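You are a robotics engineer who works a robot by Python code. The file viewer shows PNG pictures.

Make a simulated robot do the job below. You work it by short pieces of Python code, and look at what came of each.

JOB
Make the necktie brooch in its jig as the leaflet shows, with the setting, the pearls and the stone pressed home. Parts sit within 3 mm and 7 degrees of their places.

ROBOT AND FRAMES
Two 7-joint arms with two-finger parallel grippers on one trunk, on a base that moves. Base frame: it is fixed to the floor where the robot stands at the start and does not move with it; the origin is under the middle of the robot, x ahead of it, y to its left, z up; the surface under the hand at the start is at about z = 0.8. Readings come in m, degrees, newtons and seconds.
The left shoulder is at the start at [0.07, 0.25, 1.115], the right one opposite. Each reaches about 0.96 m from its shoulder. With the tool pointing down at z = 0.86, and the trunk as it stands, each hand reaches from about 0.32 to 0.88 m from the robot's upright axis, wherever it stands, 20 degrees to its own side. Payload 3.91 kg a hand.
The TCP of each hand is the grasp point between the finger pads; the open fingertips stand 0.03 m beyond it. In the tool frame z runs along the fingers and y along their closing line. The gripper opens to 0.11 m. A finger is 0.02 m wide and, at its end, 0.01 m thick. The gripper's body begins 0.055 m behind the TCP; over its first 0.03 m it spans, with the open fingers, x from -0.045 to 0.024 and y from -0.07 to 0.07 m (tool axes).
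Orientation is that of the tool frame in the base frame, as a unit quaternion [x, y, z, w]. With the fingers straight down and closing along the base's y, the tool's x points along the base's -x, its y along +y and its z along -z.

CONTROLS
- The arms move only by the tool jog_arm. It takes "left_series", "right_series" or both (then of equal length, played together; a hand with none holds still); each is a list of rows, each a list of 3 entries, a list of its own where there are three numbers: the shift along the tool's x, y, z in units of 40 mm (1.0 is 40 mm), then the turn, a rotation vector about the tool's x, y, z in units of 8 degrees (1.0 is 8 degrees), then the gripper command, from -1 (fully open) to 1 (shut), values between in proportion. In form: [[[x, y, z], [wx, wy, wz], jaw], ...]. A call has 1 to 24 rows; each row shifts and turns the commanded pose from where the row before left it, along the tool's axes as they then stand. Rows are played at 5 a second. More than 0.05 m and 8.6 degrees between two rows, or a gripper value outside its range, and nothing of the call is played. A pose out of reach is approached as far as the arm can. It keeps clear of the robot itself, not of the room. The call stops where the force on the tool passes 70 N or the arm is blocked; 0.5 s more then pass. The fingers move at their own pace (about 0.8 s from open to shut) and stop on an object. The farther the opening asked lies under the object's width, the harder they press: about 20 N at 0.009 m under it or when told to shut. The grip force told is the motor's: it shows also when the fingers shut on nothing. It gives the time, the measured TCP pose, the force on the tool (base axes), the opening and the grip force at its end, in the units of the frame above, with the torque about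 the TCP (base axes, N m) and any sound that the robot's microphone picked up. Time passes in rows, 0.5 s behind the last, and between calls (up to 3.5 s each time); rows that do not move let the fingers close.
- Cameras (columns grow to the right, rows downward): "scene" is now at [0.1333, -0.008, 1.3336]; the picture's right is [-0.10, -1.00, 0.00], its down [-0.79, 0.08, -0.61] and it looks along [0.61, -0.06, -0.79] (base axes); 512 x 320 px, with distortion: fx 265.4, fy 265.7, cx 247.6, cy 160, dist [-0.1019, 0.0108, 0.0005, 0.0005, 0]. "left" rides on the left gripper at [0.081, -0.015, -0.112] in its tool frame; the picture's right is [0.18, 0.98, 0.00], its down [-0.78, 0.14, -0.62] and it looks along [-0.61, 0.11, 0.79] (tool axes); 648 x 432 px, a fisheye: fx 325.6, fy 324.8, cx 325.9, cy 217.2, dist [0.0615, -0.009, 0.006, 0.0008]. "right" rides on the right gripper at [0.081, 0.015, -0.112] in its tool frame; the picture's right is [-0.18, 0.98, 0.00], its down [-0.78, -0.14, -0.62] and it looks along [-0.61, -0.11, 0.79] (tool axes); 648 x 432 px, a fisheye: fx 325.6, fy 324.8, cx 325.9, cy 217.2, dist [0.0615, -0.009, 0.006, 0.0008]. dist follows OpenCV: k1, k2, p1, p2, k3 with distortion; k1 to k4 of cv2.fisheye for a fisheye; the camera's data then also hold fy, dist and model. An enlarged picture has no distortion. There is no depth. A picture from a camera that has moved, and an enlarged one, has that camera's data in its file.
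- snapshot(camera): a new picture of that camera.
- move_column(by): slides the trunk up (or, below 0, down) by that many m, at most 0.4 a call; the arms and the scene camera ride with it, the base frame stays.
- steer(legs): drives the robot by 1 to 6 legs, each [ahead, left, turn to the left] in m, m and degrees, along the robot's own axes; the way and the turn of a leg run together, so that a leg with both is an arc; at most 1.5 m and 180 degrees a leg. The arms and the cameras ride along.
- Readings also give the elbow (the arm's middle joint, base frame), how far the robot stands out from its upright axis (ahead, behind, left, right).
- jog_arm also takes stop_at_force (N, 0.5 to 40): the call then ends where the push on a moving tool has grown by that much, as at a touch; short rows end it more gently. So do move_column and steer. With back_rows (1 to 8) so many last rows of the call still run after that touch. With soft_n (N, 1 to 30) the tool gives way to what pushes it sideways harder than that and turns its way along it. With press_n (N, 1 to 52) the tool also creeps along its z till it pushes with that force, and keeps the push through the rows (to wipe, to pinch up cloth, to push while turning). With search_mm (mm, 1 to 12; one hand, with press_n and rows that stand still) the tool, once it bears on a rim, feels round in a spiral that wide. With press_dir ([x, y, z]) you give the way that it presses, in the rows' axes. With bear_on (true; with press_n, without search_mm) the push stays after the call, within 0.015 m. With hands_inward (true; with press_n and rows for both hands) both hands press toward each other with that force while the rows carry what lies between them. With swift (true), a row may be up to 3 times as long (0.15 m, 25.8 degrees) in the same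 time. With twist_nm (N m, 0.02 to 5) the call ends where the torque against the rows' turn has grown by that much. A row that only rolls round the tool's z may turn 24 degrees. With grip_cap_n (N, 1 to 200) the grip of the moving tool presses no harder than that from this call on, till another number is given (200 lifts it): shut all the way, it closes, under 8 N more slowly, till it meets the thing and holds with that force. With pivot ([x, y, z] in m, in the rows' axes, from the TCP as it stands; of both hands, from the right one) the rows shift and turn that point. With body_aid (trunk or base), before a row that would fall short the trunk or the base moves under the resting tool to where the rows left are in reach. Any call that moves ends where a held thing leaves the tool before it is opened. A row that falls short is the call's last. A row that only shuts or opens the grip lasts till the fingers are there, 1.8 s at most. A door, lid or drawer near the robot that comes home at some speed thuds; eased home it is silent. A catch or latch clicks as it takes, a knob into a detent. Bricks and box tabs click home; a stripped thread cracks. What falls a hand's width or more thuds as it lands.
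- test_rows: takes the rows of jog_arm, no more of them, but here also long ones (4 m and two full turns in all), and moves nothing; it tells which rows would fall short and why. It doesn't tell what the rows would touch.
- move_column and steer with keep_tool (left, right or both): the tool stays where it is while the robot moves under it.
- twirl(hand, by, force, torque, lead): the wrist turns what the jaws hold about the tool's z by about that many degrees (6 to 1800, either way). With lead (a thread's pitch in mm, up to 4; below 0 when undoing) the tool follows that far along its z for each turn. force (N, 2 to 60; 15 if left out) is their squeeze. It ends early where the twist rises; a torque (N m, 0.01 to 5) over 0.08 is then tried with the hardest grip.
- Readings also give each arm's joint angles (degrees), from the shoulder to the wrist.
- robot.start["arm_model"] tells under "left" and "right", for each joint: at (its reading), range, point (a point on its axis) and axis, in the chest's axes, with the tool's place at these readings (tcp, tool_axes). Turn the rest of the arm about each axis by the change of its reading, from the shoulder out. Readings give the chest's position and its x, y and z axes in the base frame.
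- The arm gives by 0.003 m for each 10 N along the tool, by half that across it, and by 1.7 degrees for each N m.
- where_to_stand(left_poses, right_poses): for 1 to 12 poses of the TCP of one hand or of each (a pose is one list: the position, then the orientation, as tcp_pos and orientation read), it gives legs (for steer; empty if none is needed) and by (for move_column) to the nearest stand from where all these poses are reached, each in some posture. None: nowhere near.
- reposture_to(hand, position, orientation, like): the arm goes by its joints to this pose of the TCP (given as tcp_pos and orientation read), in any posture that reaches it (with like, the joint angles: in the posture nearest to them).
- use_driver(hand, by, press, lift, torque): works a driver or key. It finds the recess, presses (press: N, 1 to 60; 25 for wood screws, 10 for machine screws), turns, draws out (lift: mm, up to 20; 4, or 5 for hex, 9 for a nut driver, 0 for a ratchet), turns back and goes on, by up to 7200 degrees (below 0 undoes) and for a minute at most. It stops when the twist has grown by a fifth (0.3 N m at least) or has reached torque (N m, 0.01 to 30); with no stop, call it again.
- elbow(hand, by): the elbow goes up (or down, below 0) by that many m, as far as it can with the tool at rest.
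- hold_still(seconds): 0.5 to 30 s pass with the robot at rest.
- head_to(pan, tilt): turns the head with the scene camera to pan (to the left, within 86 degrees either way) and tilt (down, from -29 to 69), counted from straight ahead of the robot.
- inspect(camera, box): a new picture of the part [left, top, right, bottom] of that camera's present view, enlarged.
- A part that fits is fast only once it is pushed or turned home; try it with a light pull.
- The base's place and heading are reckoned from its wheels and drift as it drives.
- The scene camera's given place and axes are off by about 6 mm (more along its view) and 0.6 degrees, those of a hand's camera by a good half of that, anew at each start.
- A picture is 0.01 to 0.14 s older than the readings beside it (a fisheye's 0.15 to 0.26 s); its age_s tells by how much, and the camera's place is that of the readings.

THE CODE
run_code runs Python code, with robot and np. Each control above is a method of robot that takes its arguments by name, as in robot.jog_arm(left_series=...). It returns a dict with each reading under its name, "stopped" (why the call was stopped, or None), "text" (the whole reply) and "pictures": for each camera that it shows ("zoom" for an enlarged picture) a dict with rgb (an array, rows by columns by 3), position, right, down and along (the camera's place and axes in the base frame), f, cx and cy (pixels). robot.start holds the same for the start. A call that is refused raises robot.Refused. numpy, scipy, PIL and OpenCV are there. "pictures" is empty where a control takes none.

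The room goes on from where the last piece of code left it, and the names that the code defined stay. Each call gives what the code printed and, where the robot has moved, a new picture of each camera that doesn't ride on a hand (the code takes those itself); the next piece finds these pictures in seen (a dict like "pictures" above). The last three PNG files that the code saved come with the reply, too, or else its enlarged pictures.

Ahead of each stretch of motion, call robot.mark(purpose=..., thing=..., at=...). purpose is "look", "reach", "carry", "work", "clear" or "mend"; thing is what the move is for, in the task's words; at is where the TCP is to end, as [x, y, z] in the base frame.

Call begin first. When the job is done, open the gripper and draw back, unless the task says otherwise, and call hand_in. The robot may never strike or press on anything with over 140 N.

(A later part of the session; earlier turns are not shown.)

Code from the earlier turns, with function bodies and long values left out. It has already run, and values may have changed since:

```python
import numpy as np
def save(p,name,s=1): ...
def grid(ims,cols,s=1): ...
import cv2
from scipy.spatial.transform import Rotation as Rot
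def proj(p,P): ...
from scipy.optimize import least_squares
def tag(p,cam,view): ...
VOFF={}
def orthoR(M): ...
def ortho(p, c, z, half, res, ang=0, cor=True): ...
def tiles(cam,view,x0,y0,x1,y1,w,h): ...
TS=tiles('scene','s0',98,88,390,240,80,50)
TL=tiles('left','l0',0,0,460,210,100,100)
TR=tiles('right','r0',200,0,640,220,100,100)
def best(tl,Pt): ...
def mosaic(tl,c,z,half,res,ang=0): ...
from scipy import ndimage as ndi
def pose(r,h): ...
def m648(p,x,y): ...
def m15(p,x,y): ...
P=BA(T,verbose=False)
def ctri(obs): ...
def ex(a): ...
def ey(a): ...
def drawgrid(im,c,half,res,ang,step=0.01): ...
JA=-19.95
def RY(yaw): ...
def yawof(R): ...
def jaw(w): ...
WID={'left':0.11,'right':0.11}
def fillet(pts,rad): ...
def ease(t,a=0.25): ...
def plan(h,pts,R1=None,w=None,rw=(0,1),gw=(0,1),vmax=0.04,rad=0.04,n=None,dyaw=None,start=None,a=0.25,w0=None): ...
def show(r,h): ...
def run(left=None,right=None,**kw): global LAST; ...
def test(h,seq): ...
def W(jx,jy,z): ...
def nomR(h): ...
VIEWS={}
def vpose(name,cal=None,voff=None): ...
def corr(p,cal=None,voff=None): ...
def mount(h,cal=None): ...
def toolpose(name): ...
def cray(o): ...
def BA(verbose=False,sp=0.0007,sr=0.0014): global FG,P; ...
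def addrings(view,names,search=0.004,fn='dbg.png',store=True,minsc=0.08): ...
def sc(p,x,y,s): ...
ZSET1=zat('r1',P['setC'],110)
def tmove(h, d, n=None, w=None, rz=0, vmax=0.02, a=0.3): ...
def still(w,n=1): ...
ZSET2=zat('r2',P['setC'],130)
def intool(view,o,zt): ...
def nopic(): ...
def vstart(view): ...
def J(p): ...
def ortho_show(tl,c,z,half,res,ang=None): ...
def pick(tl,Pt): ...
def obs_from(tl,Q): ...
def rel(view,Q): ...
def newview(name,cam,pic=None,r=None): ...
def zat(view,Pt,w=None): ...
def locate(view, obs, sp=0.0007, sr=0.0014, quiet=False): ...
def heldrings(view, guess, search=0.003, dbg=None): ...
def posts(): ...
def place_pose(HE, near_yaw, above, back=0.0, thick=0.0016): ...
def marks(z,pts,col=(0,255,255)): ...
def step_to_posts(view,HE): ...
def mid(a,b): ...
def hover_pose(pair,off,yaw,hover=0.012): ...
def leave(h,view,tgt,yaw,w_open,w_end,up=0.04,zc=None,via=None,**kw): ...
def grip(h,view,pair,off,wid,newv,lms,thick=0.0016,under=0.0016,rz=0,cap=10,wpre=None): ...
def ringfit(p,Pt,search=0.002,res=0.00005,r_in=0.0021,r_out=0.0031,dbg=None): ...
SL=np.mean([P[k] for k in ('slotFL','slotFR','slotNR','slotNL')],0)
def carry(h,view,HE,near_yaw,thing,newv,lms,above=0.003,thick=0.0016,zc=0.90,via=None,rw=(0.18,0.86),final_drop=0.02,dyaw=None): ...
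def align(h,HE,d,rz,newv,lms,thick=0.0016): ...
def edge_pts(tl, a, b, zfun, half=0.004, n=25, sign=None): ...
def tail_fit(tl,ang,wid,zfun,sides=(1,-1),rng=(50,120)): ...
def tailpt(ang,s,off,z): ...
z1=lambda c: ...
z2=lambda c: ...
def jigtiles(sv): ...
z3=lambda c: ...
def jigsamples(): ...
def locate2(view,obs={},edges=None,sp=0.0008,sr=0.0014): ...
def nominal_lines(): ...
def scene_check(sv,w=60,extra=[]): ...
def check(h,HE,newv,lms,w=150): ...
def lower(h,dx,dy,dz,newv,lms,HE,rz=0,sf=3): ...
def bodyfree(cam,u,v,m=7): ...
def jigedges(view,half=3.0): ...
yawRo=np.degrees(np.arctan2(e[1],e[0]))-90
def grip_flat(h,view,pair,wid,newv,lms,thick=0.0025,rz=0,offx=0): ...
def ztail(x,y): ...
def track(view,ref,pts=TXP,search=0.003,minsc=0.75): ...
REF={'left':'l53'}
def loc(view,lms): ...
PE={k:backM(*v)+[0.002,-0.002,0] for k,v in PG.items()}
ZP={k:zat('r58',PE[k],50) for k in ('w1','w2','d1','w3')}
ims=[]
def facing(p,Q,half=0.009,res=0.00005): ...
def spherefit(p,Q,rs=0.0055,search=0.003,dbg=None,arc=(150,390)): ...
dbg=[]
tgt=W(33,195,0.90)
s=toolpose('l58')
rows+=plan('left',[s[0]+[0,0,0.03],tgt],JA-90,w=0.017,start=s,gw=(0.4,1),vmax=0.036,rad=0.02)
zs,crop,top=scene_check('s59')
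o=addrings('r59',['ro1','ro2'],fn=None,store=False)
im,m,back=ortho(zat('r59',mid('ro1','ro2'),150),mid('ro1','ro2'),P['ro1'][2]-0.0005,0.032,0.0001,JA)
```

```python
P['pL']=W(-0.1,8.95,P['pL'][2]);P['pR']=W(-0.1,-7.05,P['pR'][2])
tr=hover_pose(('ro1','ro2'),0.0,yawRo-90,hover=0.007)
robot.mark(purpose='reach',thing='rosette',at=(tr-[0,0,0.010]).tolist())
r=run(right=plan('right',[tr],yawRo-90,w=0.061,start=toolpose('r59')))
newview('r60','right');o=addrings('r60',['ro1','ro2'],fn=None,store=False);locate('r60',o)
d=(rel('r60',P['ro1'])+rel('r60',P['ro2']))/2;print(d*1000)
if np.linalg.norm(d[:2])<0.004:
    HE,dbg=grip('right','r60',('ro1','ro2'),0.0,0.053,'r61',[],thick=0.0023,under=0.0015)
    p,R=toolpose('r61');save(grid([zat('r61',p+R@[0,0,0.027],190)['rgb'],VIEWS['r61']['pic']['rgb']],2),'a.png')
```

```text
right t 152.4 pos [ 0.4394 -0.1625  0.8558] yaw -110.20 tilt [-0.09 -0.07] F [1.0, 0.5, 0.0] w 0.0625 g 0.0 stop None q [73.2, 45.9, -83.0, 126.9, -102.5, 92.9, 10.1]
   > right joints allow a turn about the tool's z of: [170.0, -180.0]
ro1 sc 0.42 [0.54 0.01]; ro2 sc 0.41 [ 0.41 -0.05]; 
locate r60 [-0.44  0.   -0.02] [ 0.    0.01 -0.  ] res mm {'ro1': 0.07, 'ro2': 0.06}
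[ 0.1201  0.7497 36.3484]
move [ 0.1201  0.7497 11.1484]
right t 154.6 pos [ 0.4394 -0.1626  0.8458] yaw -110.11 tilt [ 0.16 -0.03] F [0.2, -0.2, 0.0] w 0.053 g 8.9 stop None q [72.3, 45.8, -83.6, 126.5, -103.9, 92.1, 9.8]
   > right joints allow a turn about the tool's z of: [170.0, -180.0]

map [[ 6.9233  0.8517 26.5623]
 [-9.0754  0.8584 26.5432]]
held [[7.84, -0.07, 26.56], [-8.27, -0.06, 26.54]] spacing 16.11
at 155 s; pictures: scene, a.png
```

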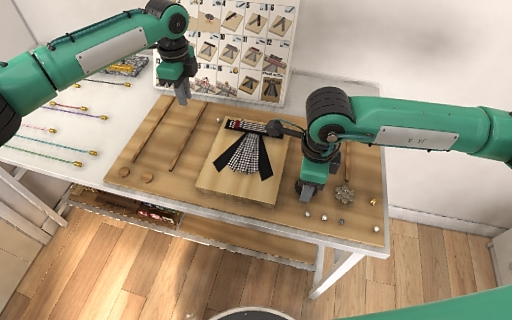

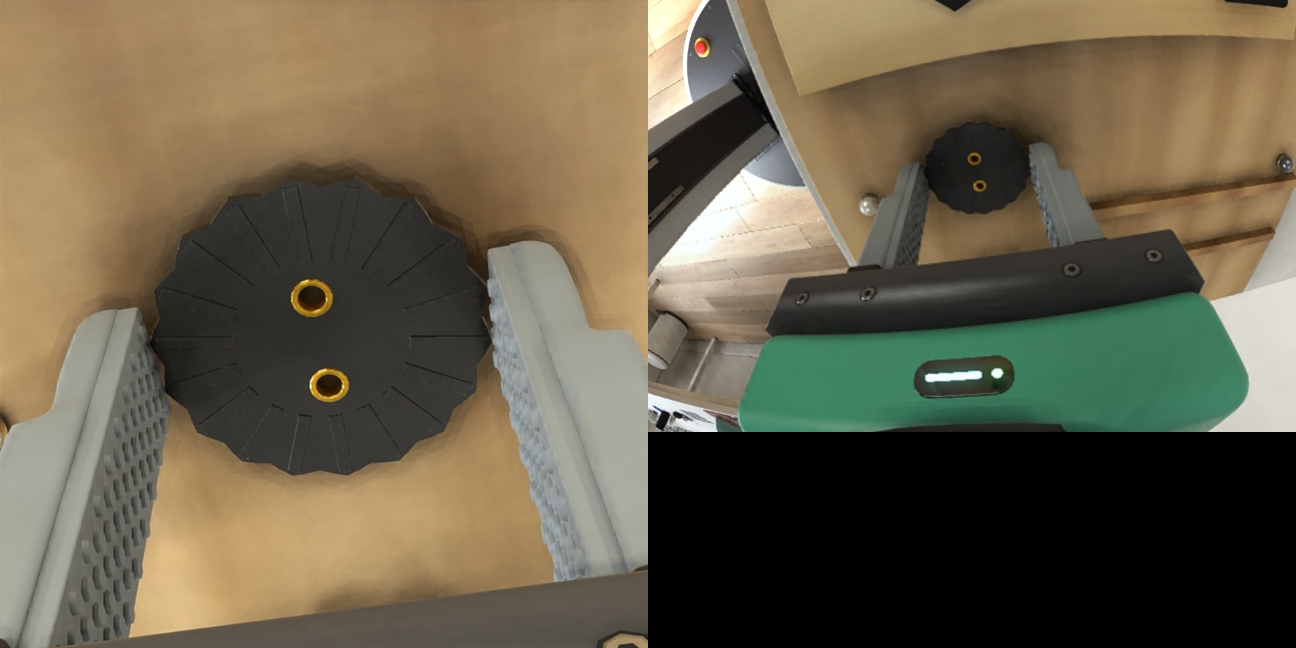

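```python
HE,ob=heldrings('r61',[np.r_[x[:2],0.0256] for x in HE])
REF['right']='r48'
HE,d,rz=carry('right','r61',HE,-110,'rosette','r62',[],thick=0.0023,final_drop=0.008)
if np.linalg.norm(d[:2])<0.006 and abs(rz)<2: HE,d,rz=align('right',HE,d,rz,'r63',[],thick=0.002)
```

```text
held [[8.33, 0.01, 25.6], [-7.67, 0.04, 25.6]] spacing 16.01
9 rows to [ 0.6066 -0.064   0.8866] -110.03712123352386
right t 156.7 pos [ 0.608  -0.0648  0.8842] yaw -110.11 tilt [ 0.07 -0.09] F [0.3, 1.1, -0.2] w 0.053 g 9.0 stop None q [80.2, 24.0, -81.8, 91.8, -99.1, 94.3, -3.2]
   > right joints allow a turn about the tool's z of: [180.0, -160.0]
locate2 r62 [-0.9   0.34  3.  ] [-0.04 -0.06  0.06]  (1, 0) n11 med-0.10 mad0.01 (0, 1) n22 med0.06 mad0.01 {'t-50_0': 0.15, 't-65_0': 0.32, 't-80_0': 0.44, 't-95_0': 0.64, 't-110_-24': 4.48}
held [[8.37, 0.01, 25.6], [-7.65, 0.03, 25.6]] spacing 16.02
step [-0.41 -0.49  5.79] rz -0.06
right t 157.7 pos [ 0.6085 -0.0636  0.8813] yaw -110.11 tilt [ 0.07 -0.09] F [0.2, -0.8, 0.9] w 0.053 g 8.5 stop None q [79.9, 24.1, -82.0, 91.8, -99.3, 94.0, -3.3]
   > right joints allow a turn about the tool's z of: [180.0, -160.0]
locate2 r63 [-0.46  1.34  0.18] [-0.51 -0.    0.08]  (1, 0) n11 med-0.12 mad0.02 (0, 1) n23 med0.10 mad0.04 {'t-50_0': 0.23, 't-65_0': 0.48, 't-80_0': 0.48, 't-95_0': 0.56, 't-110_0': 0.74, 't-95_21': 0.06, 't-110_24': 0.02, 't-95_-21': 0.16, 't-110_-24': 0.13, 't-122_22': 0.02, 't-122_-22': 0.2}
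held [[8.35, 0.02, 25.6], [-7.67, 0.04, 25.6]] spacing 16.02
step [ 0.   -0.51  1.38] rz -0.06
at 158 s; pictures: scene, a.png
```

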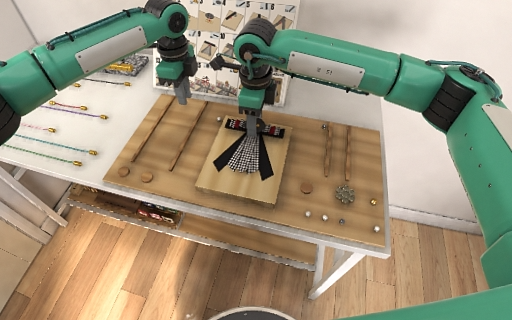

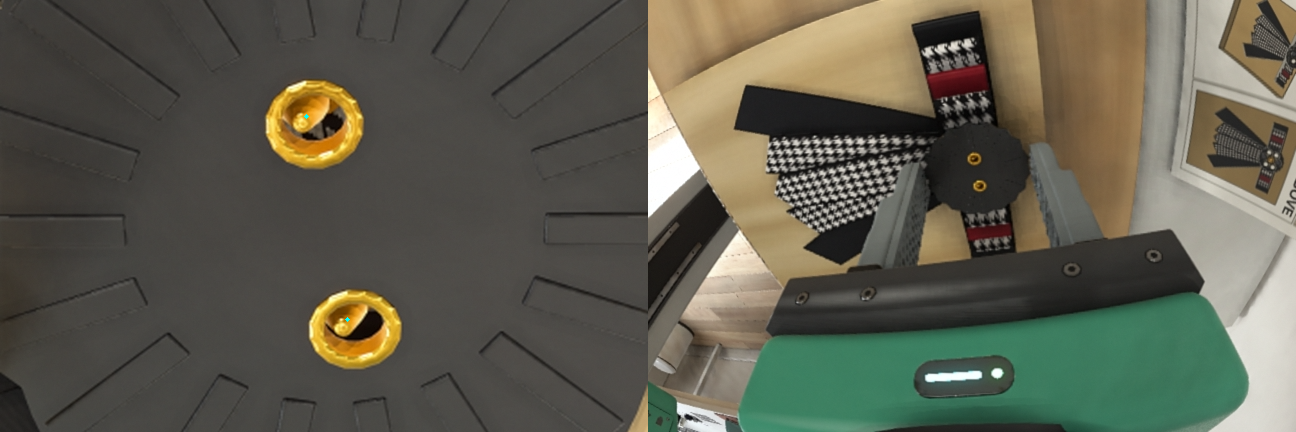

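```python
REF['right']=None
run(right=tmove('right',[-0.0003,-0.0008,0.0005],n=1)+tmove('right',[0,0,0.0042],n=3,a=0.1),stop_at_force=2)
newview('r64','right');loc('r64',[]);print(rel('r64',posts())*1000,rel('r64',SL)*1000)
newview('s64','scene')
HE2,ob=heldrings('r64',HE)
save(grid([marks(zat('r64',posts(),120),[P['pL'],P['pR']])[108:540],zat('s64',posts(),70)['rgb']],2),'a.png')
```

```text
right t 159.0 pos [ 0.6066 -0.063   0.8761] yaw -110.11 tilt [ 0.07 -0.09] F [-0.1, -1.3, -0.2] w 0.053 g 9.1 stop None q [79.5, 24.2, -82.2, 91.9, -99.7, 93.7, -3.2]
   > right joints allow a turn about the tool's z of: [180.0, -160.0]
locate2 r64 [-0.1  -1.49 -0.02] [-0.02 -0.    0.07]  (1, 0) n10 med0.00 mad0.01 (0, 1) n23 med0.02 mad0.02 {}
[ 1.3138  0.0826 20.7416] [ 0.4018  0.1462 45.4815]
held [[8.35, 0.02, 25.6], [-7.66, 0.04, 25.6]] spacing 16.01
at 159 s; pictures: scene, a.png
```

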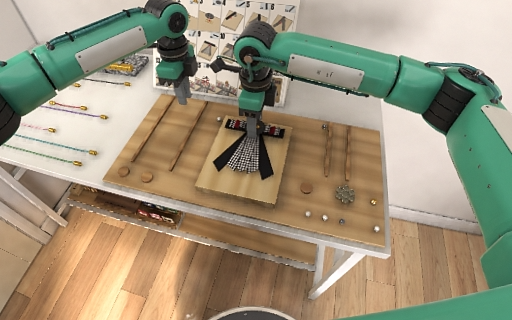

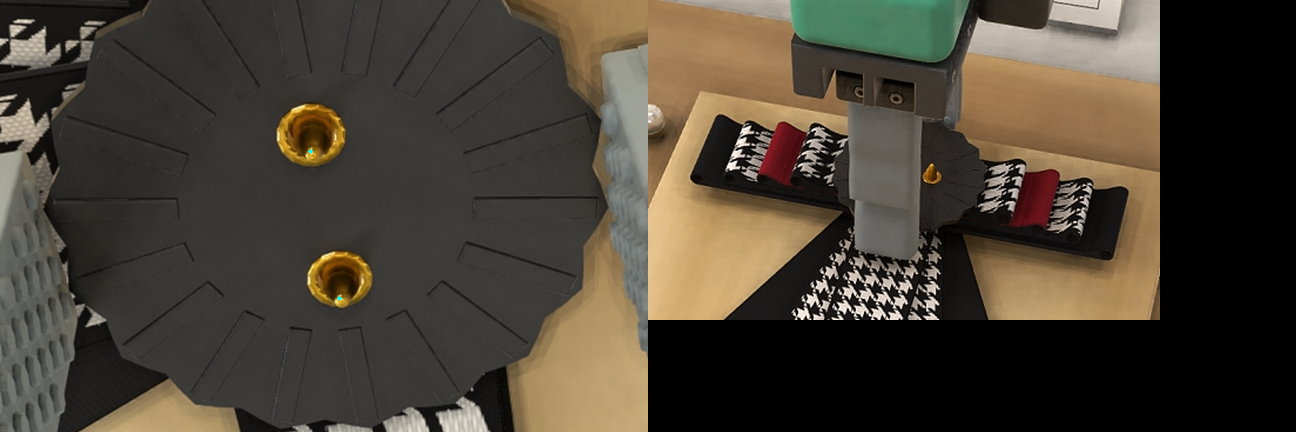

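```python
SET=P['setC']+[0,0,0.0004]
tgt=SET+[0,0,0.030+0.010]
robot.mark(purpose='reach',thing='setting',at=(tgt-[0,0,0.0145]).tolist())
r=run(right=leave('right','r64',tgt,JA,0.059,0.050,up=0.03))
newview('r65','right')
zs,crop,top=scene_check('s65')
ZS=zat('r65',SET,170)
def cupmarks(im,res=0.0001,R=15.65):
    im=im.copy();c0=(im.shape[0]-1)/2;k=0.001/res
    for a in range(6):cv2.circle(im,(int((c0-R*k*np.sin(np.radians(60*a)))*16),int((c0-R*k*np.cos(np.radians(60*a)))*16)),int(7.25*k*16),(0,255,255),1,shift=4)
    cv2.circle(im,(int(c0*16),)*2,int(7.9*k*16),(0,255,255),1,shift=4);return im
im,m,back=ortho(ZS,SET,SET[2],0.028,0.0001,JA)
save(grid([top,crop,cupmarks(im)],3),'b.png');save(VIEWS['r65']['pic'],'a.png')
```

```text
right t 163.4 pos [ 0.412  -0.2448  0.8634] yaw -19.81 tilt [-0.36 -0.05] F [-0.3, -0.1, -0.1] w 0.0507 g 0.0 stop None q [76.2, 60.8, -85.2, 133.4, -99.9, 89.4, -87.9]
   > right joints allow a turn about the tool's z of: [260.0, -80.0]
locate2 s65 [ 0.24 -0.13 -1.24] [-0.01 -0.06  0.05]  (1, 0) n20 med0.01 mad0.05 (-1, 0) n20 med-0.00 mad0.01 (0, 1) n32 med-0.01 mad0.03 (0, -1) n33 med0.01 mad0.05 {}
at 163 s; pictures: scene, b.png, a.png
```

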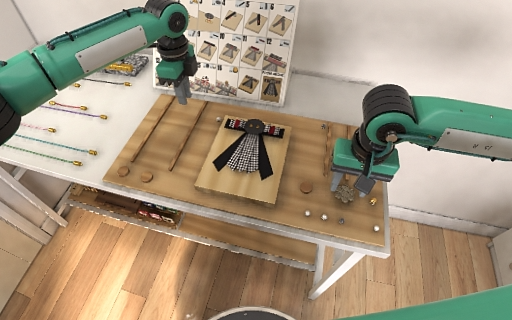

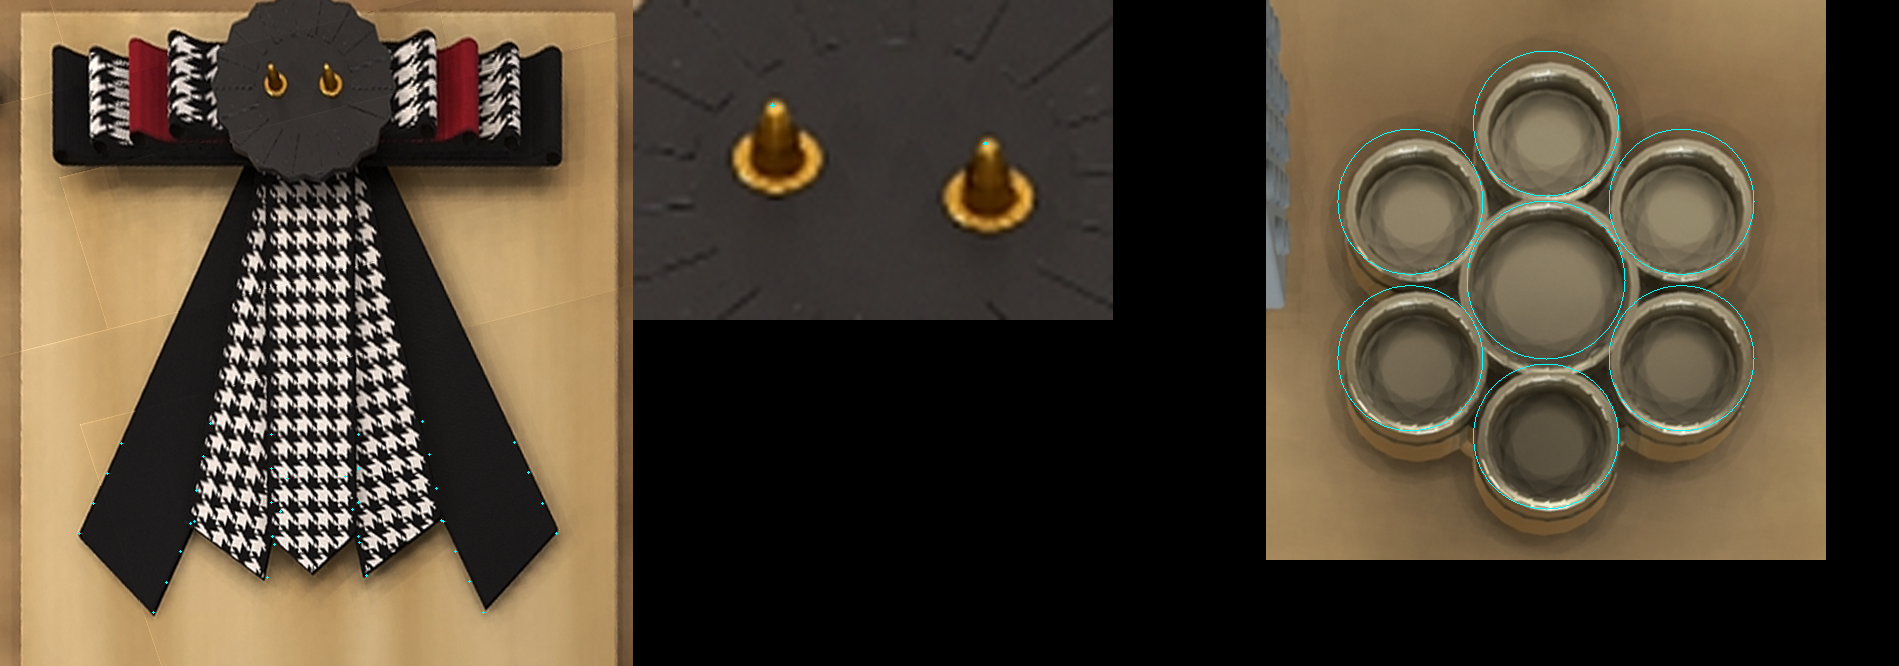

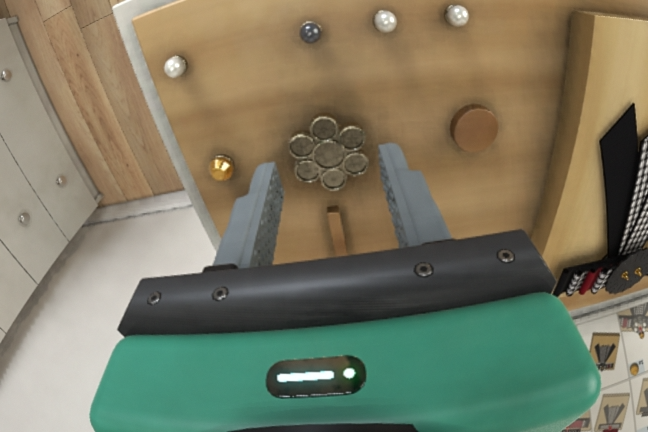

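```python
RC=0.01565
def cupxy(k,R=None): R=RC if R is None else R;return np.array([R*np.cos(np.radians(60*k)),R*np.sin(np.radians(60*k))])
def setfit(p,C,ang,cups=range(6),centre=True,search=0.002,fitscale=False,dbg=None,ro=0.0073,ri=0.0060):
    res=0.00008;im,m,back=ortho(p,C,C[2],0.028,res,ang)
    lab=cv2.GaussianBlur(cv2.cvtColor(im,cv2.COLOR_RGB2LAB).astype(np.float32),(0,0),1.2);c0=(im.shape[0]-1)/2
    cam=corr(p)['position']-C;cd=np.array([cam@ex(ang),cam@ey(ang)]);cd/=np.linalg.norm(cd)
    pts=[];nr=[]
    for k in list(cups)+([6] if centre else []):
        c=cupxy(k) if k<6 else np.zeros(2);dr=0.0019 if k==6 else 0
        for t in np.radians(np.arange(0,360,6)):
            u=np.array([np.cos(t),np.sin(t)])
            if u@cd<-0.1 and k<6 and u@c/RC>-0.45:pts.append(c+u*ro);nr.append(u)      # far outer silhouette
            if u@cd>0.15:pts.append(c+u*(ri+dr));nr.append(u)                          # near inner silhouette
    pts=np.array(pts);nr=np.array(nr)
    def samp(XY):return cv2.remap(lab,(c0-XY[...,1]/res).astype(np.float32),(c0-XY[...,0]/res).astype(np.float32),cv2.INTER_LINEAR)
    def xf(x,q):
        a=x[2];Rm=np.array([[np.cos(a),-np.sin(a)],[np.sin(a),np.cos(a)]]);return (1+x[3])*q@Rm.T+x[:2]
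    g=np.arange(-search,search+1e-9,0.0001);D=np.stack(np.meshgrid(g,g),-1).reshape(-1,2)
    G=np.minimum(np.linalg.norm(samp(pts[None]+D[:,None]+nr*0.00015)-samp(pts[None]+D[:,None]-nr*0.00015),axis=2),18).mean(1)
    x=np.r_[D[G.argmax()],0,0]
    for wd in (0.0005,0.0003,0.00025):
        s=np.arange(-wd,wd+1e-9,0.00002);q=xf(x,pts);pr=samp(q[:,None]+nr[:,None]*s[None,:,None])
        gg=np.linalg.norm(pr[:,4:]-pr[:,:-4],axis=2);e=q+nr*s[gg.argmax(1)+2][:,None];wt=np.minimum(gg.max(1)/np.median(gg.max(1)),1)
        so=least_squares(lambda x:np.r_[wt*((xf(x,pts)-e)*nr).sum(1)/0.00006,x[3]/(0.05 if fitscale else 1e-5)],x,loss='cauchy',x_scale=[1e-4,1e-4,1e-2,1e-2]);x=so.x
    if dbg is not None:
        d=im.copy()
        for a in xf(x,pts):cv2.circle(d,(int(round(c0-a[1]/res)),int(round(c0-a[0]/res))),1,(0,255,255),-1)
        dbg.append(cv2.resize(d,(480,480),interpolation=cv2.INTER_AREA))
    Q=C+x[0]*ex(ang)+x[1]*ey(ang);u,v=proj(corr(p),Q)[0]
    return Q,ang+np.degrees(x[2]),x[3],(p,u,v)
def addpearls(view,names,search=0.003,dbg=None):
    out={}
    for k in names:
        z=zat(view,P[k],60)
        if z is None:continue
        o,r_,Q=spherefit(z,P[k],rs=0.0053 if k[0]=='w' else 0.0051,search=search,dbg=dbg);out[k]=o
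    return out
o=addpearls('r65',['w1','w2','d1','w3']);locate('r65',o)
dbg=[];obs=[]
for q in (ZSET1,ZSET2,ZP['set'],ZS):
    Q,a,s_,ob=setfit(q,SET,JA,fitscale=True,dbg=dbg);print(J(Q).round(2),round(a,2),round(s_,4));obs.append(ob)
X,res=ctri(obs);print(J(X),res*1000)
save(grid(dbg,4),'a.png')
```

```text
locate r65 [0.19 0.26 1.57] [ 0.02 -0.01  0.01] res mm {'w1': 0.05, 'w2': 0.08, 'd1': 0.13, 'w3': 0.04}
[-124.15 -235.5    -6.66] -20.07 -0.0156
[-124.1  -235.57   -6.66] -20.08 -0.0163
[-124.06 -234.17   -6.66] -20.11 -0.0046
[-124.19 -234.86   -6.66] -20.04 -0.0036
[-123.5882 -235.0112   -7.9791] [0.2065 0.0843 0.2211 0.0748]
at 163 s; pictures: a.png
```

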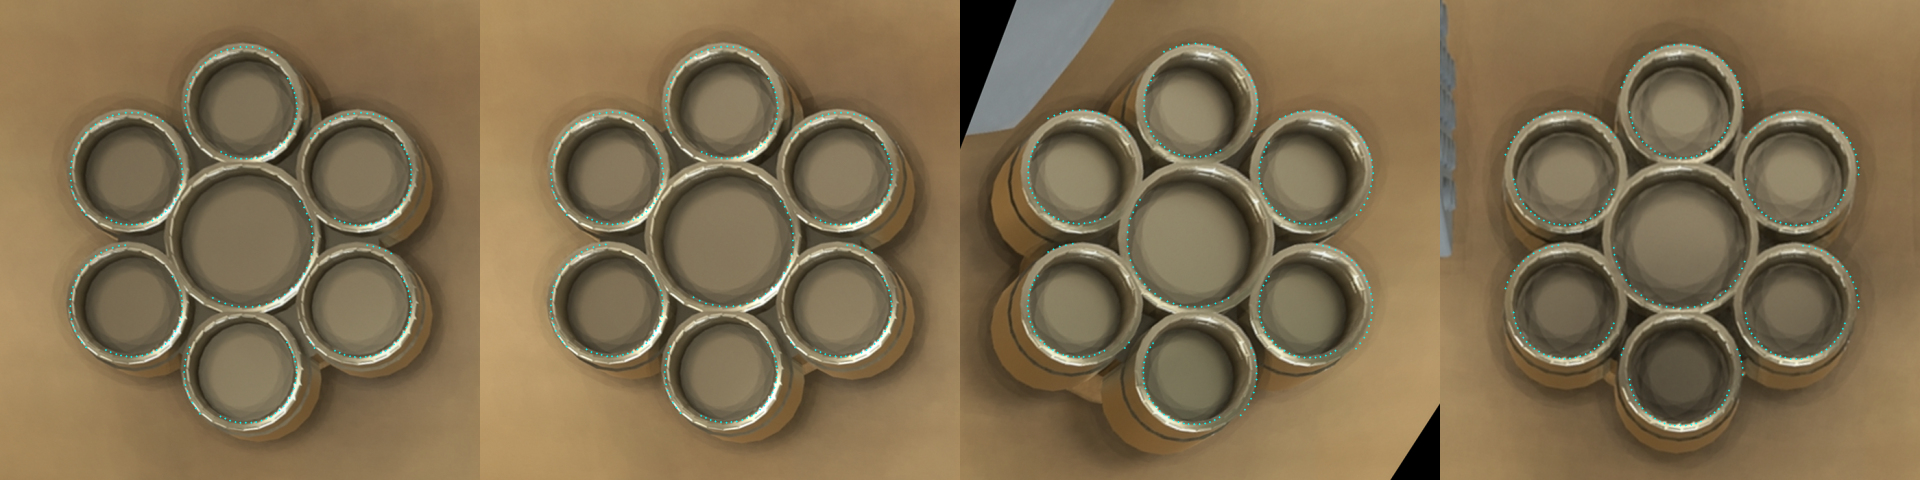

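```python
SET=W(-123.45,-234.9,SL[2]-0.00785)
Q,a,s_,ob=setfit(ZS,SET,JA,fitscale=True,ri=0.0057,ro=0.00725);print(J(Q),a,s_)
d=rel('r65',Q);print(d*1000,yawof(toolpose('r65')[1]))
rz=-(a-yawof(toolpose('r65')[1]))
rows=tmove('right',[d[0],d[1],0.004],n=1,rz=rz)+tmove('right',[0,0,d[2]-0.0265-0.004],n=2)+still(0.02,1)
run(right=rows,grip_cap_n=25)
newview('r66','right');o=addpearls('r66',['w1','w2','d1','w3']);locate('r66',o)
print('map',rel('r66',SET)*1000)
dbg=[];z=zat('r66',SET,170);Q,a,s_,ob=setfit(z,SET,JA,fitscale=True,ri=0.0057,ro=0.00725,dbg=dbg);print(rel('r66',Q)*1000,a-yawof(toolpose('r66')[1]),s_)
ZST3=zat('r66',P['stone'],60)
save(grid([z['rgb'],dbg[0],ZST3['rgb']],3),'a.png')
```

```text
[-124.7935 -234.597    -7.85  ] -20.00477508037915 0.004834520326704881
[ 2.8687  0.6662 42.1105] -19.879100691042254
right t 164.9 pos [ 0.4081 -0.2427  0.8476] yaw -19.81 tilt [-0.23  0.04] F [0.2, 0.6, -0.1] w 0.0418 g 19.7 stop None q [74.4, 60.6, -86.2, 133.4, -102.3, 88.1, -87.5]
   > right joints allow a turn about the tool's z of: [260.0, -80.0]
locate r66 [ 0.56 -0.42 -0.17] [ 0.   -0.02 -0.01] res mm {'w1': 0.03, 'w2': 0.06, 'd1': 0.11, 'w3': 0.05}
map [-2.096   0.3048 25.1766]
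[-1.1237  0.1572 25.18  ] 0.15361060332396548 0.008565024752337006
at 165 s; pictures: scene, a.png
```

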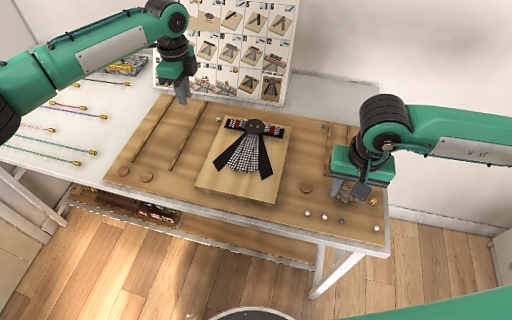

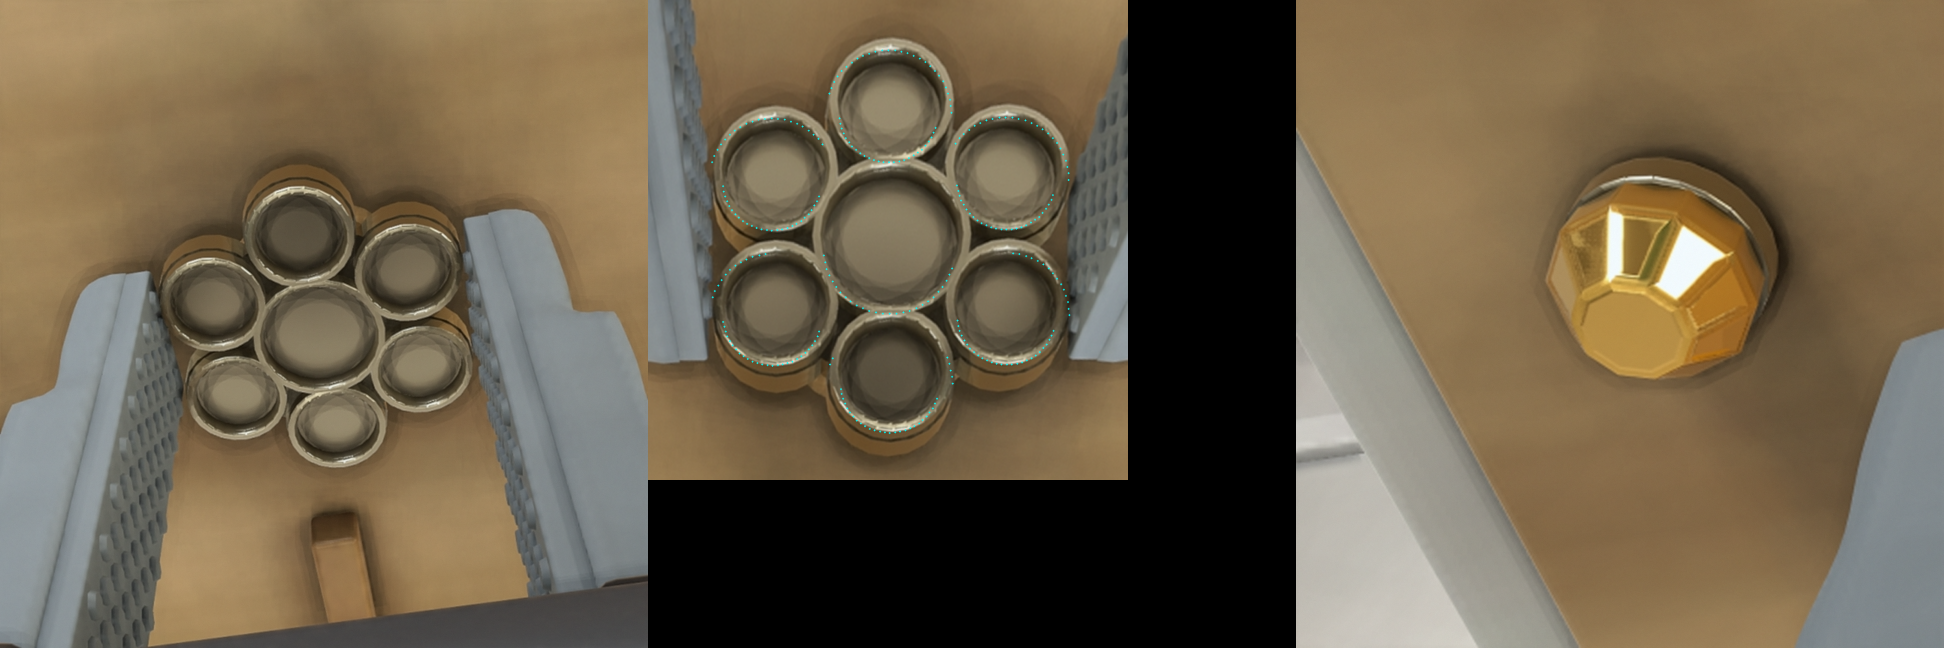

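```python
def setfit(p,C,ang,cups=range(6),centre=True,search=0.0025,fitscale=False,dbg=None,mask=None):
    res=0.0001;im,m,back=ortho(p,C,C[2],0.028+search,res,ang)
    L=np.log(cv2.cvtColor(im,cv2.COLOR_RGB2LAB)[...,0].astype(np.float32).clip(20,200))
    L=L-cv2.GaussianBlur(L,(0,0),15);L=cv2.GaussianBlur(np.clip(L,-0.2,0.2),(0,0),1);c0=(im.shape[0]-1)/2
    pts=[];wt=[]
    for k in list(cups)+([6] if centre else []):
        c=cupxy(k) if k<6 else np.zeros(2);dr=0.0019 if k==6 else 0
        for t in np.radians(np.arange(0,360,5)):
            u=np.array([np.cos(t),np.sin(t)])
            if mask is not None and not mask(c+u*(0.0066+dr)):continue
            out=k<6 and u@c/RC>-0.3
            for r_,w_ in ((0.0061,.5),(0.0065,.5),(0.0069,.5),(0.0053,-.5),(0.0056,-.5))+(((0.0076,-.5),) if out else ()):pts.append(c+u*(r_+dr));wt.append(w_)
    pts=np.array(pts);wt=np.array(wt)
    def score(X):
        X=np.atleast_2d(X);a=X[:,2:3];s=1+X[:,3:4]
        px=s*(pts[:,0]*np.cos(a)-pts[:,1]*np.sin(a))+X[:,:1];py=s*(pts[:,0]*np.sin(a)+pts[:,1]*np.cos(a))+X[:,1:2]
        return ndi.map_coordinates(L,[c0-px/res,c0-py/res],order=1)@wt/len(wt)
    g=np.arange(-search,search+1e-9,0.00015);X=np.array([(a,b,0,0) for a in g for b in g]);x=X[score(X).argmax()]
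    from scipy.optimize import minimize
    scl=np.array([1e-4,1e-4,0.006,0.005 if fitscale else 0])
    o=minimize(lambda y:-score(x+y*scl)[0],np.zeros(4),method='Nelder-Mead',options=dict(initial_simplex=np.r_[np.zeros((1,4)),np.eye(4)],xatol=0.02));x=x+o.x*scl
    if dbg is not None:
        d=im.copy();a=x[2]
        for k in range(7):
            c=(1+x[3])*cupxy(k+np.degrees(a)/60)*(k<6)+x[:2]
            for r_ in (0.00575,0.00725):cv2.circle(d,(int((c0-c[1]/res)*16),int((c0-c[0]/res)*16)),int((r_+(k==6)*0.0019)/res*16),(0,255,255),1,shift=4)
        dbg.append(cv2.resize(d,(480,480),interpolation=cv2.INTER_AREA))
    Q=C+x[0]*ex(ang)+x[1]*ey(ang);u,v=proj(corr(p),Q)[0]
    return Q,ang+np.degrees(x[2]),x[3],(p,u,v)
dbg=[];obs=[]
for q in (ZSET1,ZSET2,ZP['set'],ZS,z):
    Q,a,s_,ob=setfit(q,SET,JA,fitscale=True,dbg=dbg);print(J(Q).round(2),round(a,2),round(s_,4));obs.append(ob)
X,res=ctri(obs[:4]);print(J(X),res*1000,rel('r66',Q)*1000)
save(grid(dbg[1:],4),'a.png')
```

```text
[-123.42 -234.61   -7.85] -20.16 0.0034
[-123.41 -234.79   -7.85] -20.11 0.0065
[-123.44 -234.85   -7.85] -20.16 -0.0004
[-123.31 -234.94   -7.85] -19.97 0.0077
[-123.   -235.3    -7.85] -19.75 0.0087
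[-123.4744 -234.8052   -7.6537] [0.1293 0.0532 0.0843 0.133 ] [-2.5471 -0.094  25.1749]
at 165 s; pictures: a.png
```

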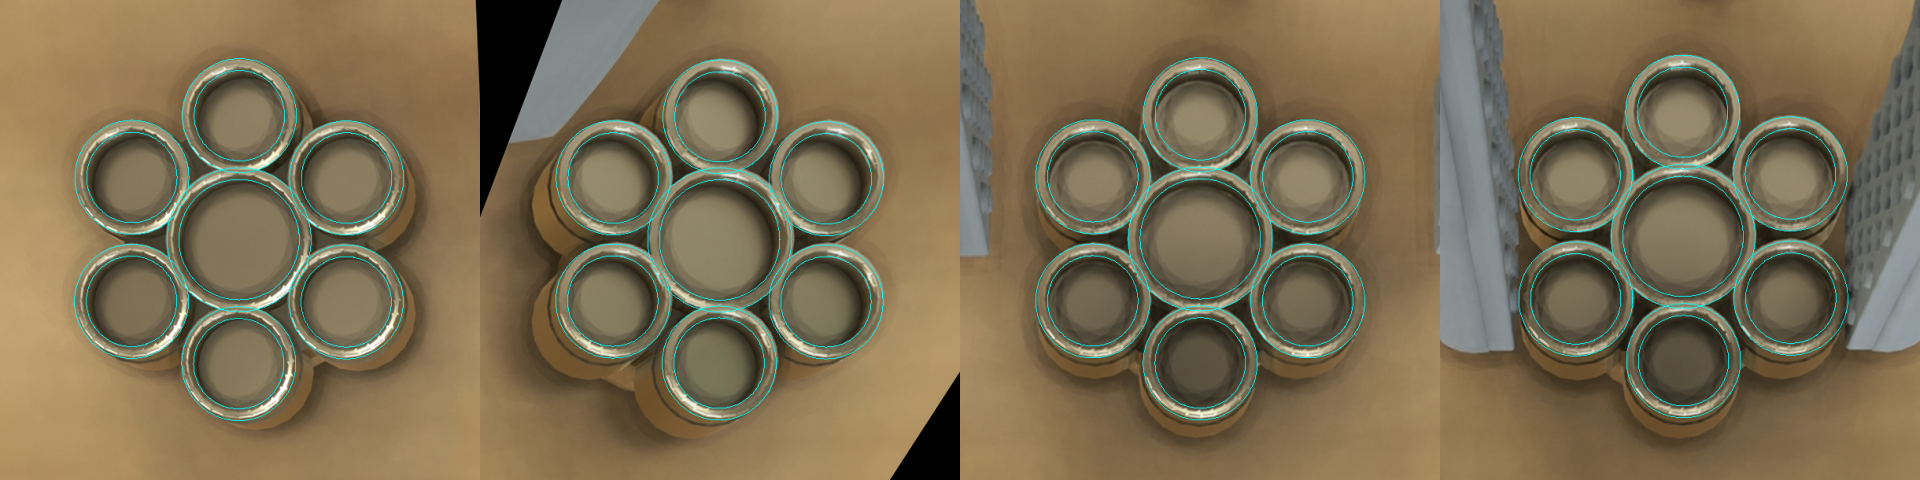

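```python
RC=0.01572
P['pL']=W(0.1,8.8,P['pL'][2]);P['pR']=W(0.1,-7.2,P['pR'][2])
def heldset(view,zt=0.025,dbg=None):
    p,R=toolpose(view);C=p+R@np.array([-0.0024,0,zt]);z=zat(view,C,170);y=yawof(R)
    Q,a,s_,ob=setfit(z,C,y,fitscale=True,dbg=dbg);c=intool(view,ob,zt);u=Rot.from_euler('z',-(a-y),degrees=True).apply([0,0.008,0])
    print('setting in hand',c*1000,'yaw %.2f scale %.4f'%(a-y,s_));return np.array([c+u,c-u])
HE=heldset('r66')
tgt,yaw=place_pose(HE,JA,0.003,thick=0.0063)
robot.mark(purpose='carry',thing='setting',at=(tgt-[0,0,0.007]).tolist())
s=toolpose('r66')
run(right=plan('right',[np.r_[s[0][:2],0.905],np.r_[tgt[:2],0.909],tgt],yaw,start=s,vmax=0.034,rad=0.03))
newview('r67','right');loc('r67',[])
dbg=[];HE=heldset('r67',dbg=dbg);d,rz=step_to_posts('r67',HE)
newview('s67','scene');newview('l67','left')
save(grid([dbg[0],VIEWS['r67']['pic']['rgb'],zat('s67',posts(),70)['rgb']],3),'a.png');save(VIEWS['l67']['pic'],'b.png')
```

```text
setting in hand [-2.4421 -0.0792 25.    ] yaw 0.24 scale 0.0045
right t 167.9 pos [ 0.6037 -0.0612  0.8906] yaw -20.28 tilt [ 0.19 -0.27] F [-0.6, -0.7, 0.5] w 0.0418 g 20.0 stop None q [81.8, 24.2, -83.8, 92.5, -97.8, 93.1, -92.0]
   > right joints allow a turn about the tool's z of: [270.0, -80.0]
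locate2 r67 [ 0.4  -1.06  1.07] [0.03 0.06 0.09]  (1, 0) n15 med0.02 mad0.04 (0, 1) n15 med0.00 mad0.02 (0, -1) n21 med-0.01 mad0.05 {}
setting in hand [-2.8207  0.0189 25.    ] yaw 0.33 scale 0.0064
step [-0.16 -0.53 10.26] rz 0.01
at 168 s; pictures: scene, a.png, b.png
```

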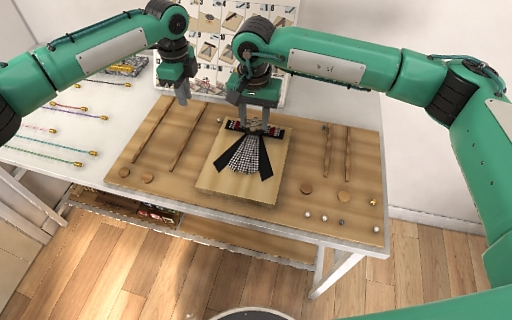

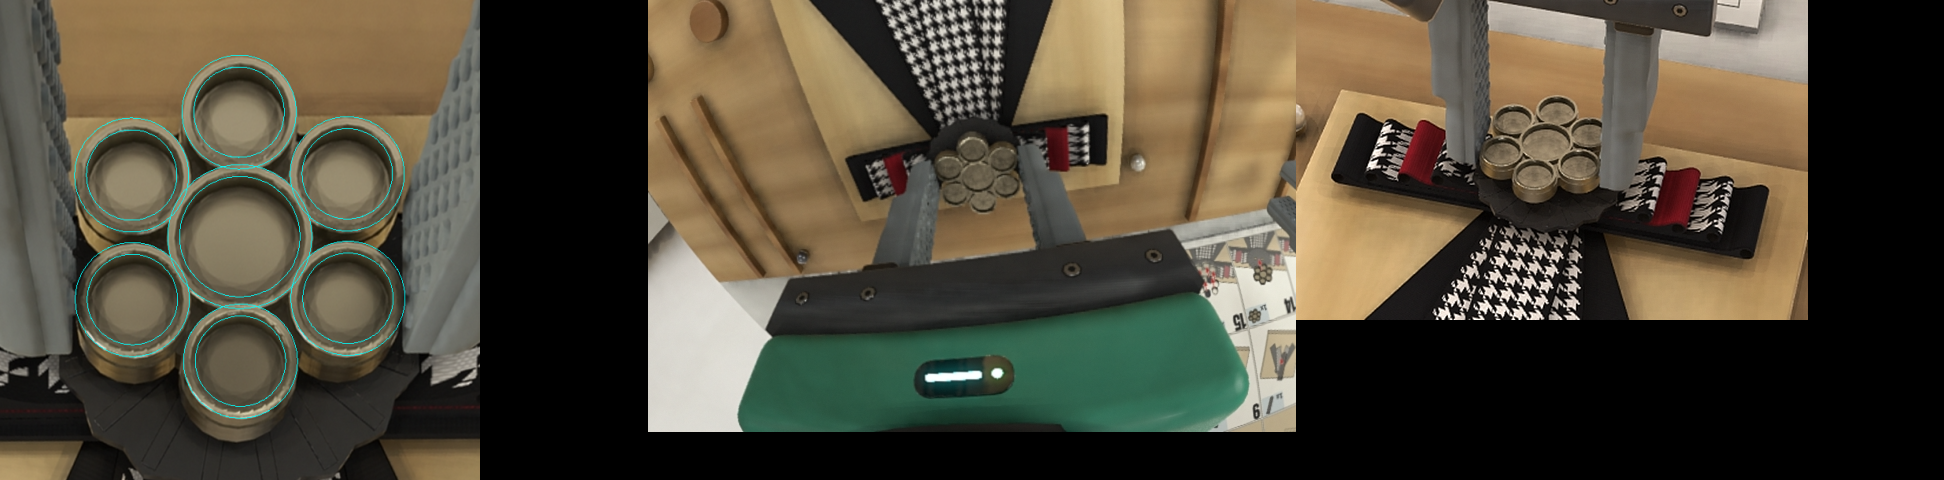

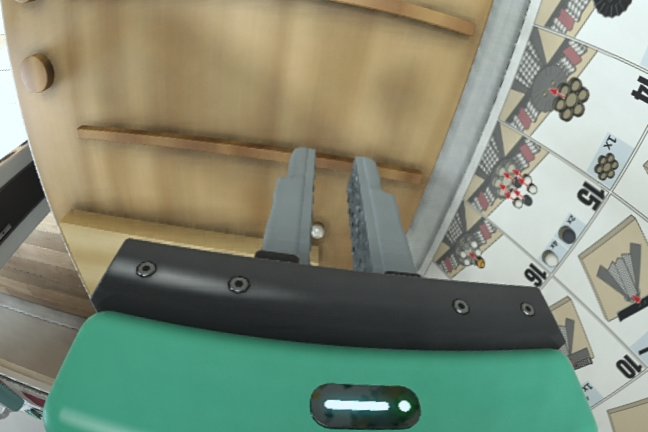

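```python
robot.mark(purpose='work',thing='setting',at=(tgt-[0,0,0.008]).tolist())
run(right=tmove('right',[-0.0005,-0.00045,0.002],n=2)+tmove('right',[0,0,0.008],n=7,a=0.05),stop_at_force=2.5)
newview('r68','right');loc('r68',[])
dbg=[];HE2=heldset('r68',dbg=dbg);d,rz=step_to_posts('r68',HE2);print('bottom above jig',rel('r68',SL)[2]*1000-31.3)
newview('s68','scene')
save(grid([dbg[0],cv2.resize(zat('s68',posts(),50)['rgb'],None,fx=1.5,fy=1.5,interpolation=cv2.INTER_CUBIC)],2),'a.png')
```

```text
right t 169.9 pos [ 0.6047 -0.0624  0.8848] yaw -20.28 tilt [ 0.19 -0.27] F [-1.0, -0.5, 0.2] w 0.0418 g 19.4 stop stopped in row 7 (right hand): the force on the tool changed by as much as was asked; the commanded pose now lies on the row's line, as far along as the tool got q [81.4, 24.2, -84.1, 92.4, -98.2, 92.8, -92.1]
   > right joints allow a turn about the tool's z of: [270.0, -80.0]
   > stopped in row 7 (right hand): the force on the tool changed by as much as was asked; the commanded pose now lies on the row's line, as far along as the tool got
locate2 r68 [-0.48  0.41  0.24] [0.03 0.08 0.07]  (1, 0) n13 med0.01 mad0.01 (0, 1) n15 med-0.01 mad0.02 (0, -1) n21 med-0.00 mad0.03 {}
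setting in hand [-2.7384  0.0453 25.    ] yaw 0.35 scale 0.0022
step [-0.51 -0.38  4.14] rz -0.01
bottom above jig 22.57642481096263
at 170 s; pictures: scene, a.png
```

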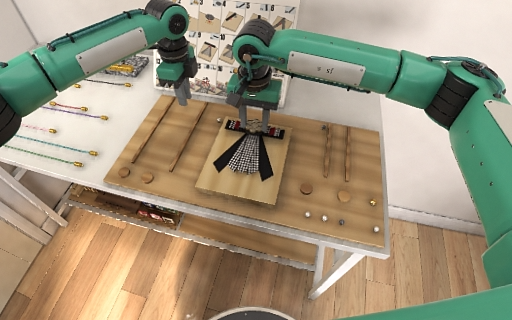

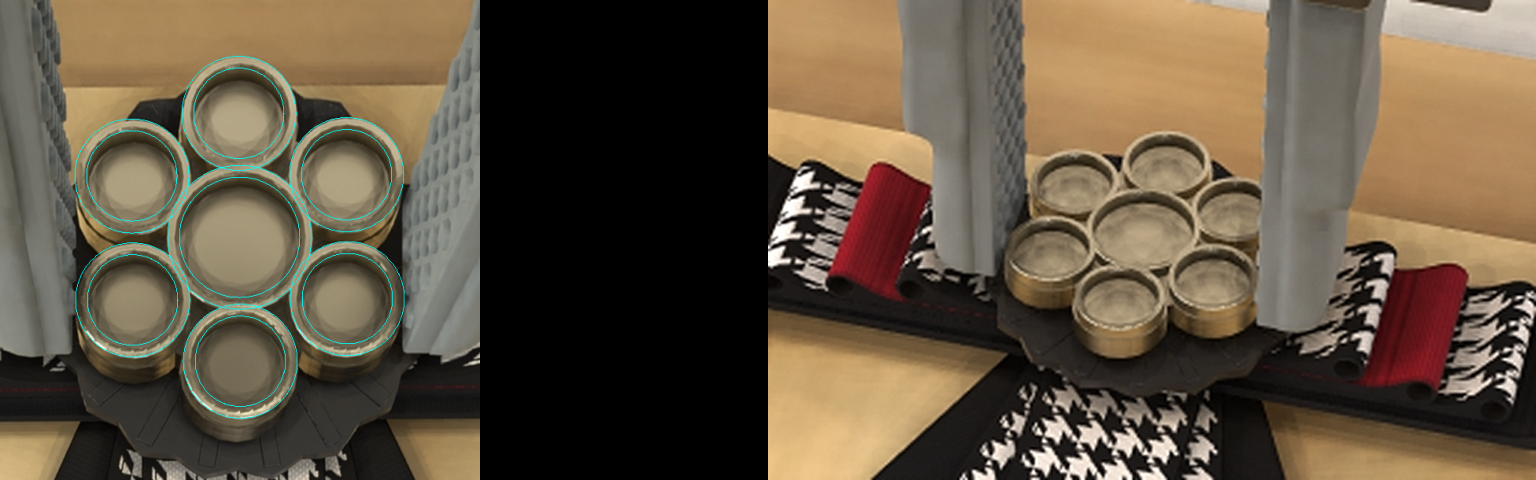

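```python
r=run(right=tmove('right',[-0.0005,-0.00035,0],n=1)+still(0.02,7),press_n=15)
print(r['right_ft_torque'])
newview('r69','right');loc('r69',[])
dbg=[];HE2=heldset('r69',dbg=dbg);d,rz=step_to_posts('r69',HE2);print('bottom above jig',rel('r69',SL)[2]*1000-31.3)
newview('s69','scene')
save(grid([dbg[0],cv2.resize(zat('s69',posts(),50)['rgb'],None,fx=1.5,fy=1.5,interpolation=cv2.INTER_CUBIC)],2),'a.png')
```

```text
right t 171.8 pos [ 0.604  -0.0618  0.8828] yaw -20.39 tilt [ 0.43 -0.19] F [-0.7, 0.0, 13.5] w 0.0419 g 19.9 stop None q [81.2, 24.3, -84.2, 92.2, -98.5, 92.3, -92.4]
   > right joints allow a turn about the tool's z of: [270.0, -80.0]
   > heard: snap
[0.0, 0.04, -0.01]
locate2 r69 [-0.01 -0.16  0.5 ] [0.04 0.09 0.18]  (1, 0) n14 med0.01 mad0.01 (0, 1) n15 med0.00 mad0.01 (0, -1) n21 med-0.01 mad0.04 {}
setting in hand [-3.0063  0.0003 25.    ] yaw 0.16 scale 0.0043
step [0.31 0.16 2.07] rz -0.16
bottom above jig 20.5088399093347
at 172 s; pictures: scene, a.png
```

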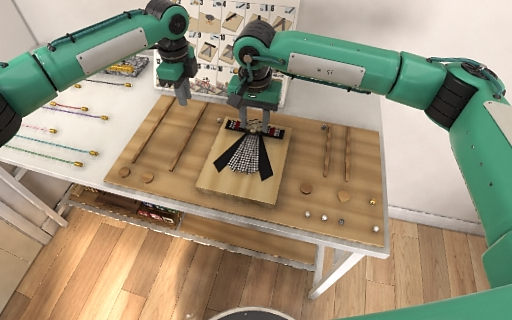

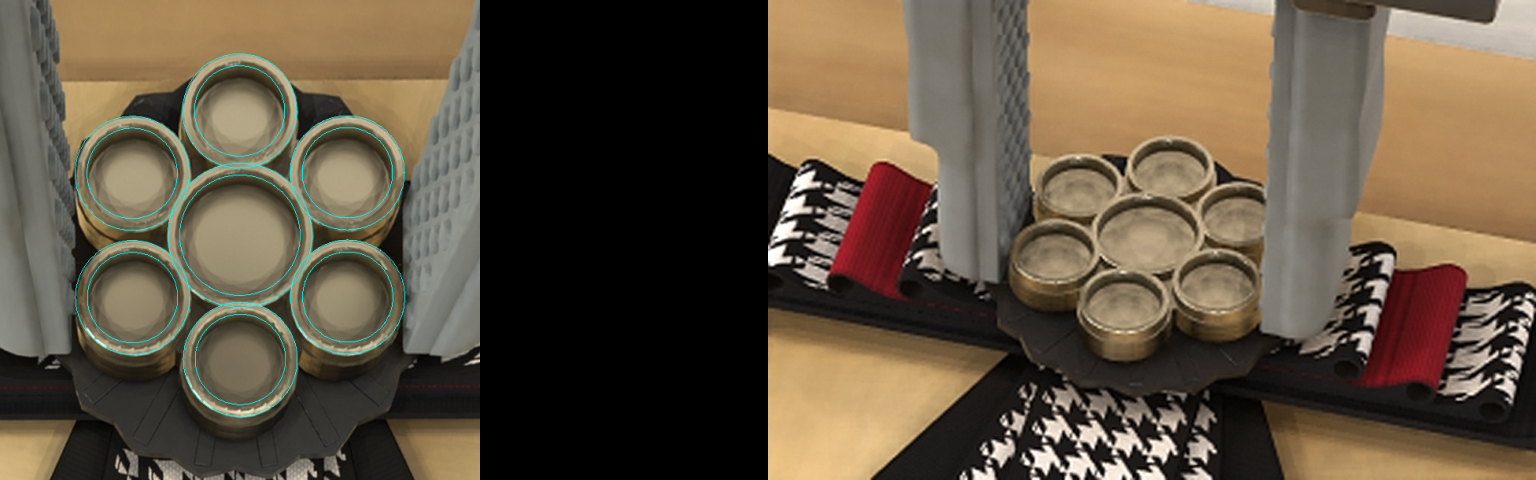

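```python
A0=zat('r69',posts(),200);B0=zat('s69',posts(),50)
r=run(right=tmove('right',[0,0,-0.0022],n=2),stop_at_force=5)
newview('r70','right');loc('r70',[]);newview('s70','scene');locate2('s70',sp=0.001,sr=0.002)
print('bottom above jig',rel('r70',SL)[2]*1000-31.3)
A1=zat('r70',posts(),200);B1=zat('s70',posts(),50)
p,R=toolpose('r70');p0,R0_=toolpose('r69')
i0=ortho(A0,p0+R0_@[-0.003,0,0.033],(p0+R0_@[0,0,0.033])[2],(0.035,0.05),0.00015,JA)[0];i1=ortho(A1,p+R@[-0.003,0,0.033],(p+R@[0,0,0.033])[2],(0.035,0.05),0.00015,JA)[0]
g=lambda i:cv2.cvtColor(i,cv2.COLOR_RGB2GRAY)
save(grid([np.dstack([g(i0),g(i1),g(i1)]),cv2.resize(B1['rgb'],None,fx=1.4,fy=1.4,interpolation=cv2.INTER_CUBIC)],2),'a.png')
```

```text
right t 172.8 pos [ 0.604  -0.0618  0.8833] yaw -20.28 tilt [ 0.34 -0.06] F [0.0, 0.0, -0.2] w 0.0418 g 20.3 stop stopped in row 2 (right hand): the force on the tool changed by as much as was asked; the commanded pose now lies on the row's line, as far along as the tool got q [81.3, 24.4, -84.1, 92.5, -98.4, 92.5, -92.2]
   > right joints allow a turn about the tool's z of: [270.0, -80.0]
   > stopped in row 2 (right hand): the force on the tool changed by as much as was asked; the commanded pose now lies on the row's line, as far along as the tool got
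locate2 r70 [0.27 0.03 0.31] [0.02 0.1  0.07]  (1, 0) n14 med-0.00 mad0.02 (0, 1) n15 med0.00 mad0.05 (0, -1) n21 med0.01 mad0.03 {}
locate2 s70 [-0.1   0.14 -1.19] [-0.02 -0.07  0.03]  (1, 0) n19 med0.01 mad0.04 (-1, 0) n21 med-0.01 mad0.02 (0, 1) n32 med-0.02 mad0.04 (0, -1) n33 med0.01 mad0.05 {}
bottom above jig 20.6507060548608
at 173 s; pictures: scene, a.png
```

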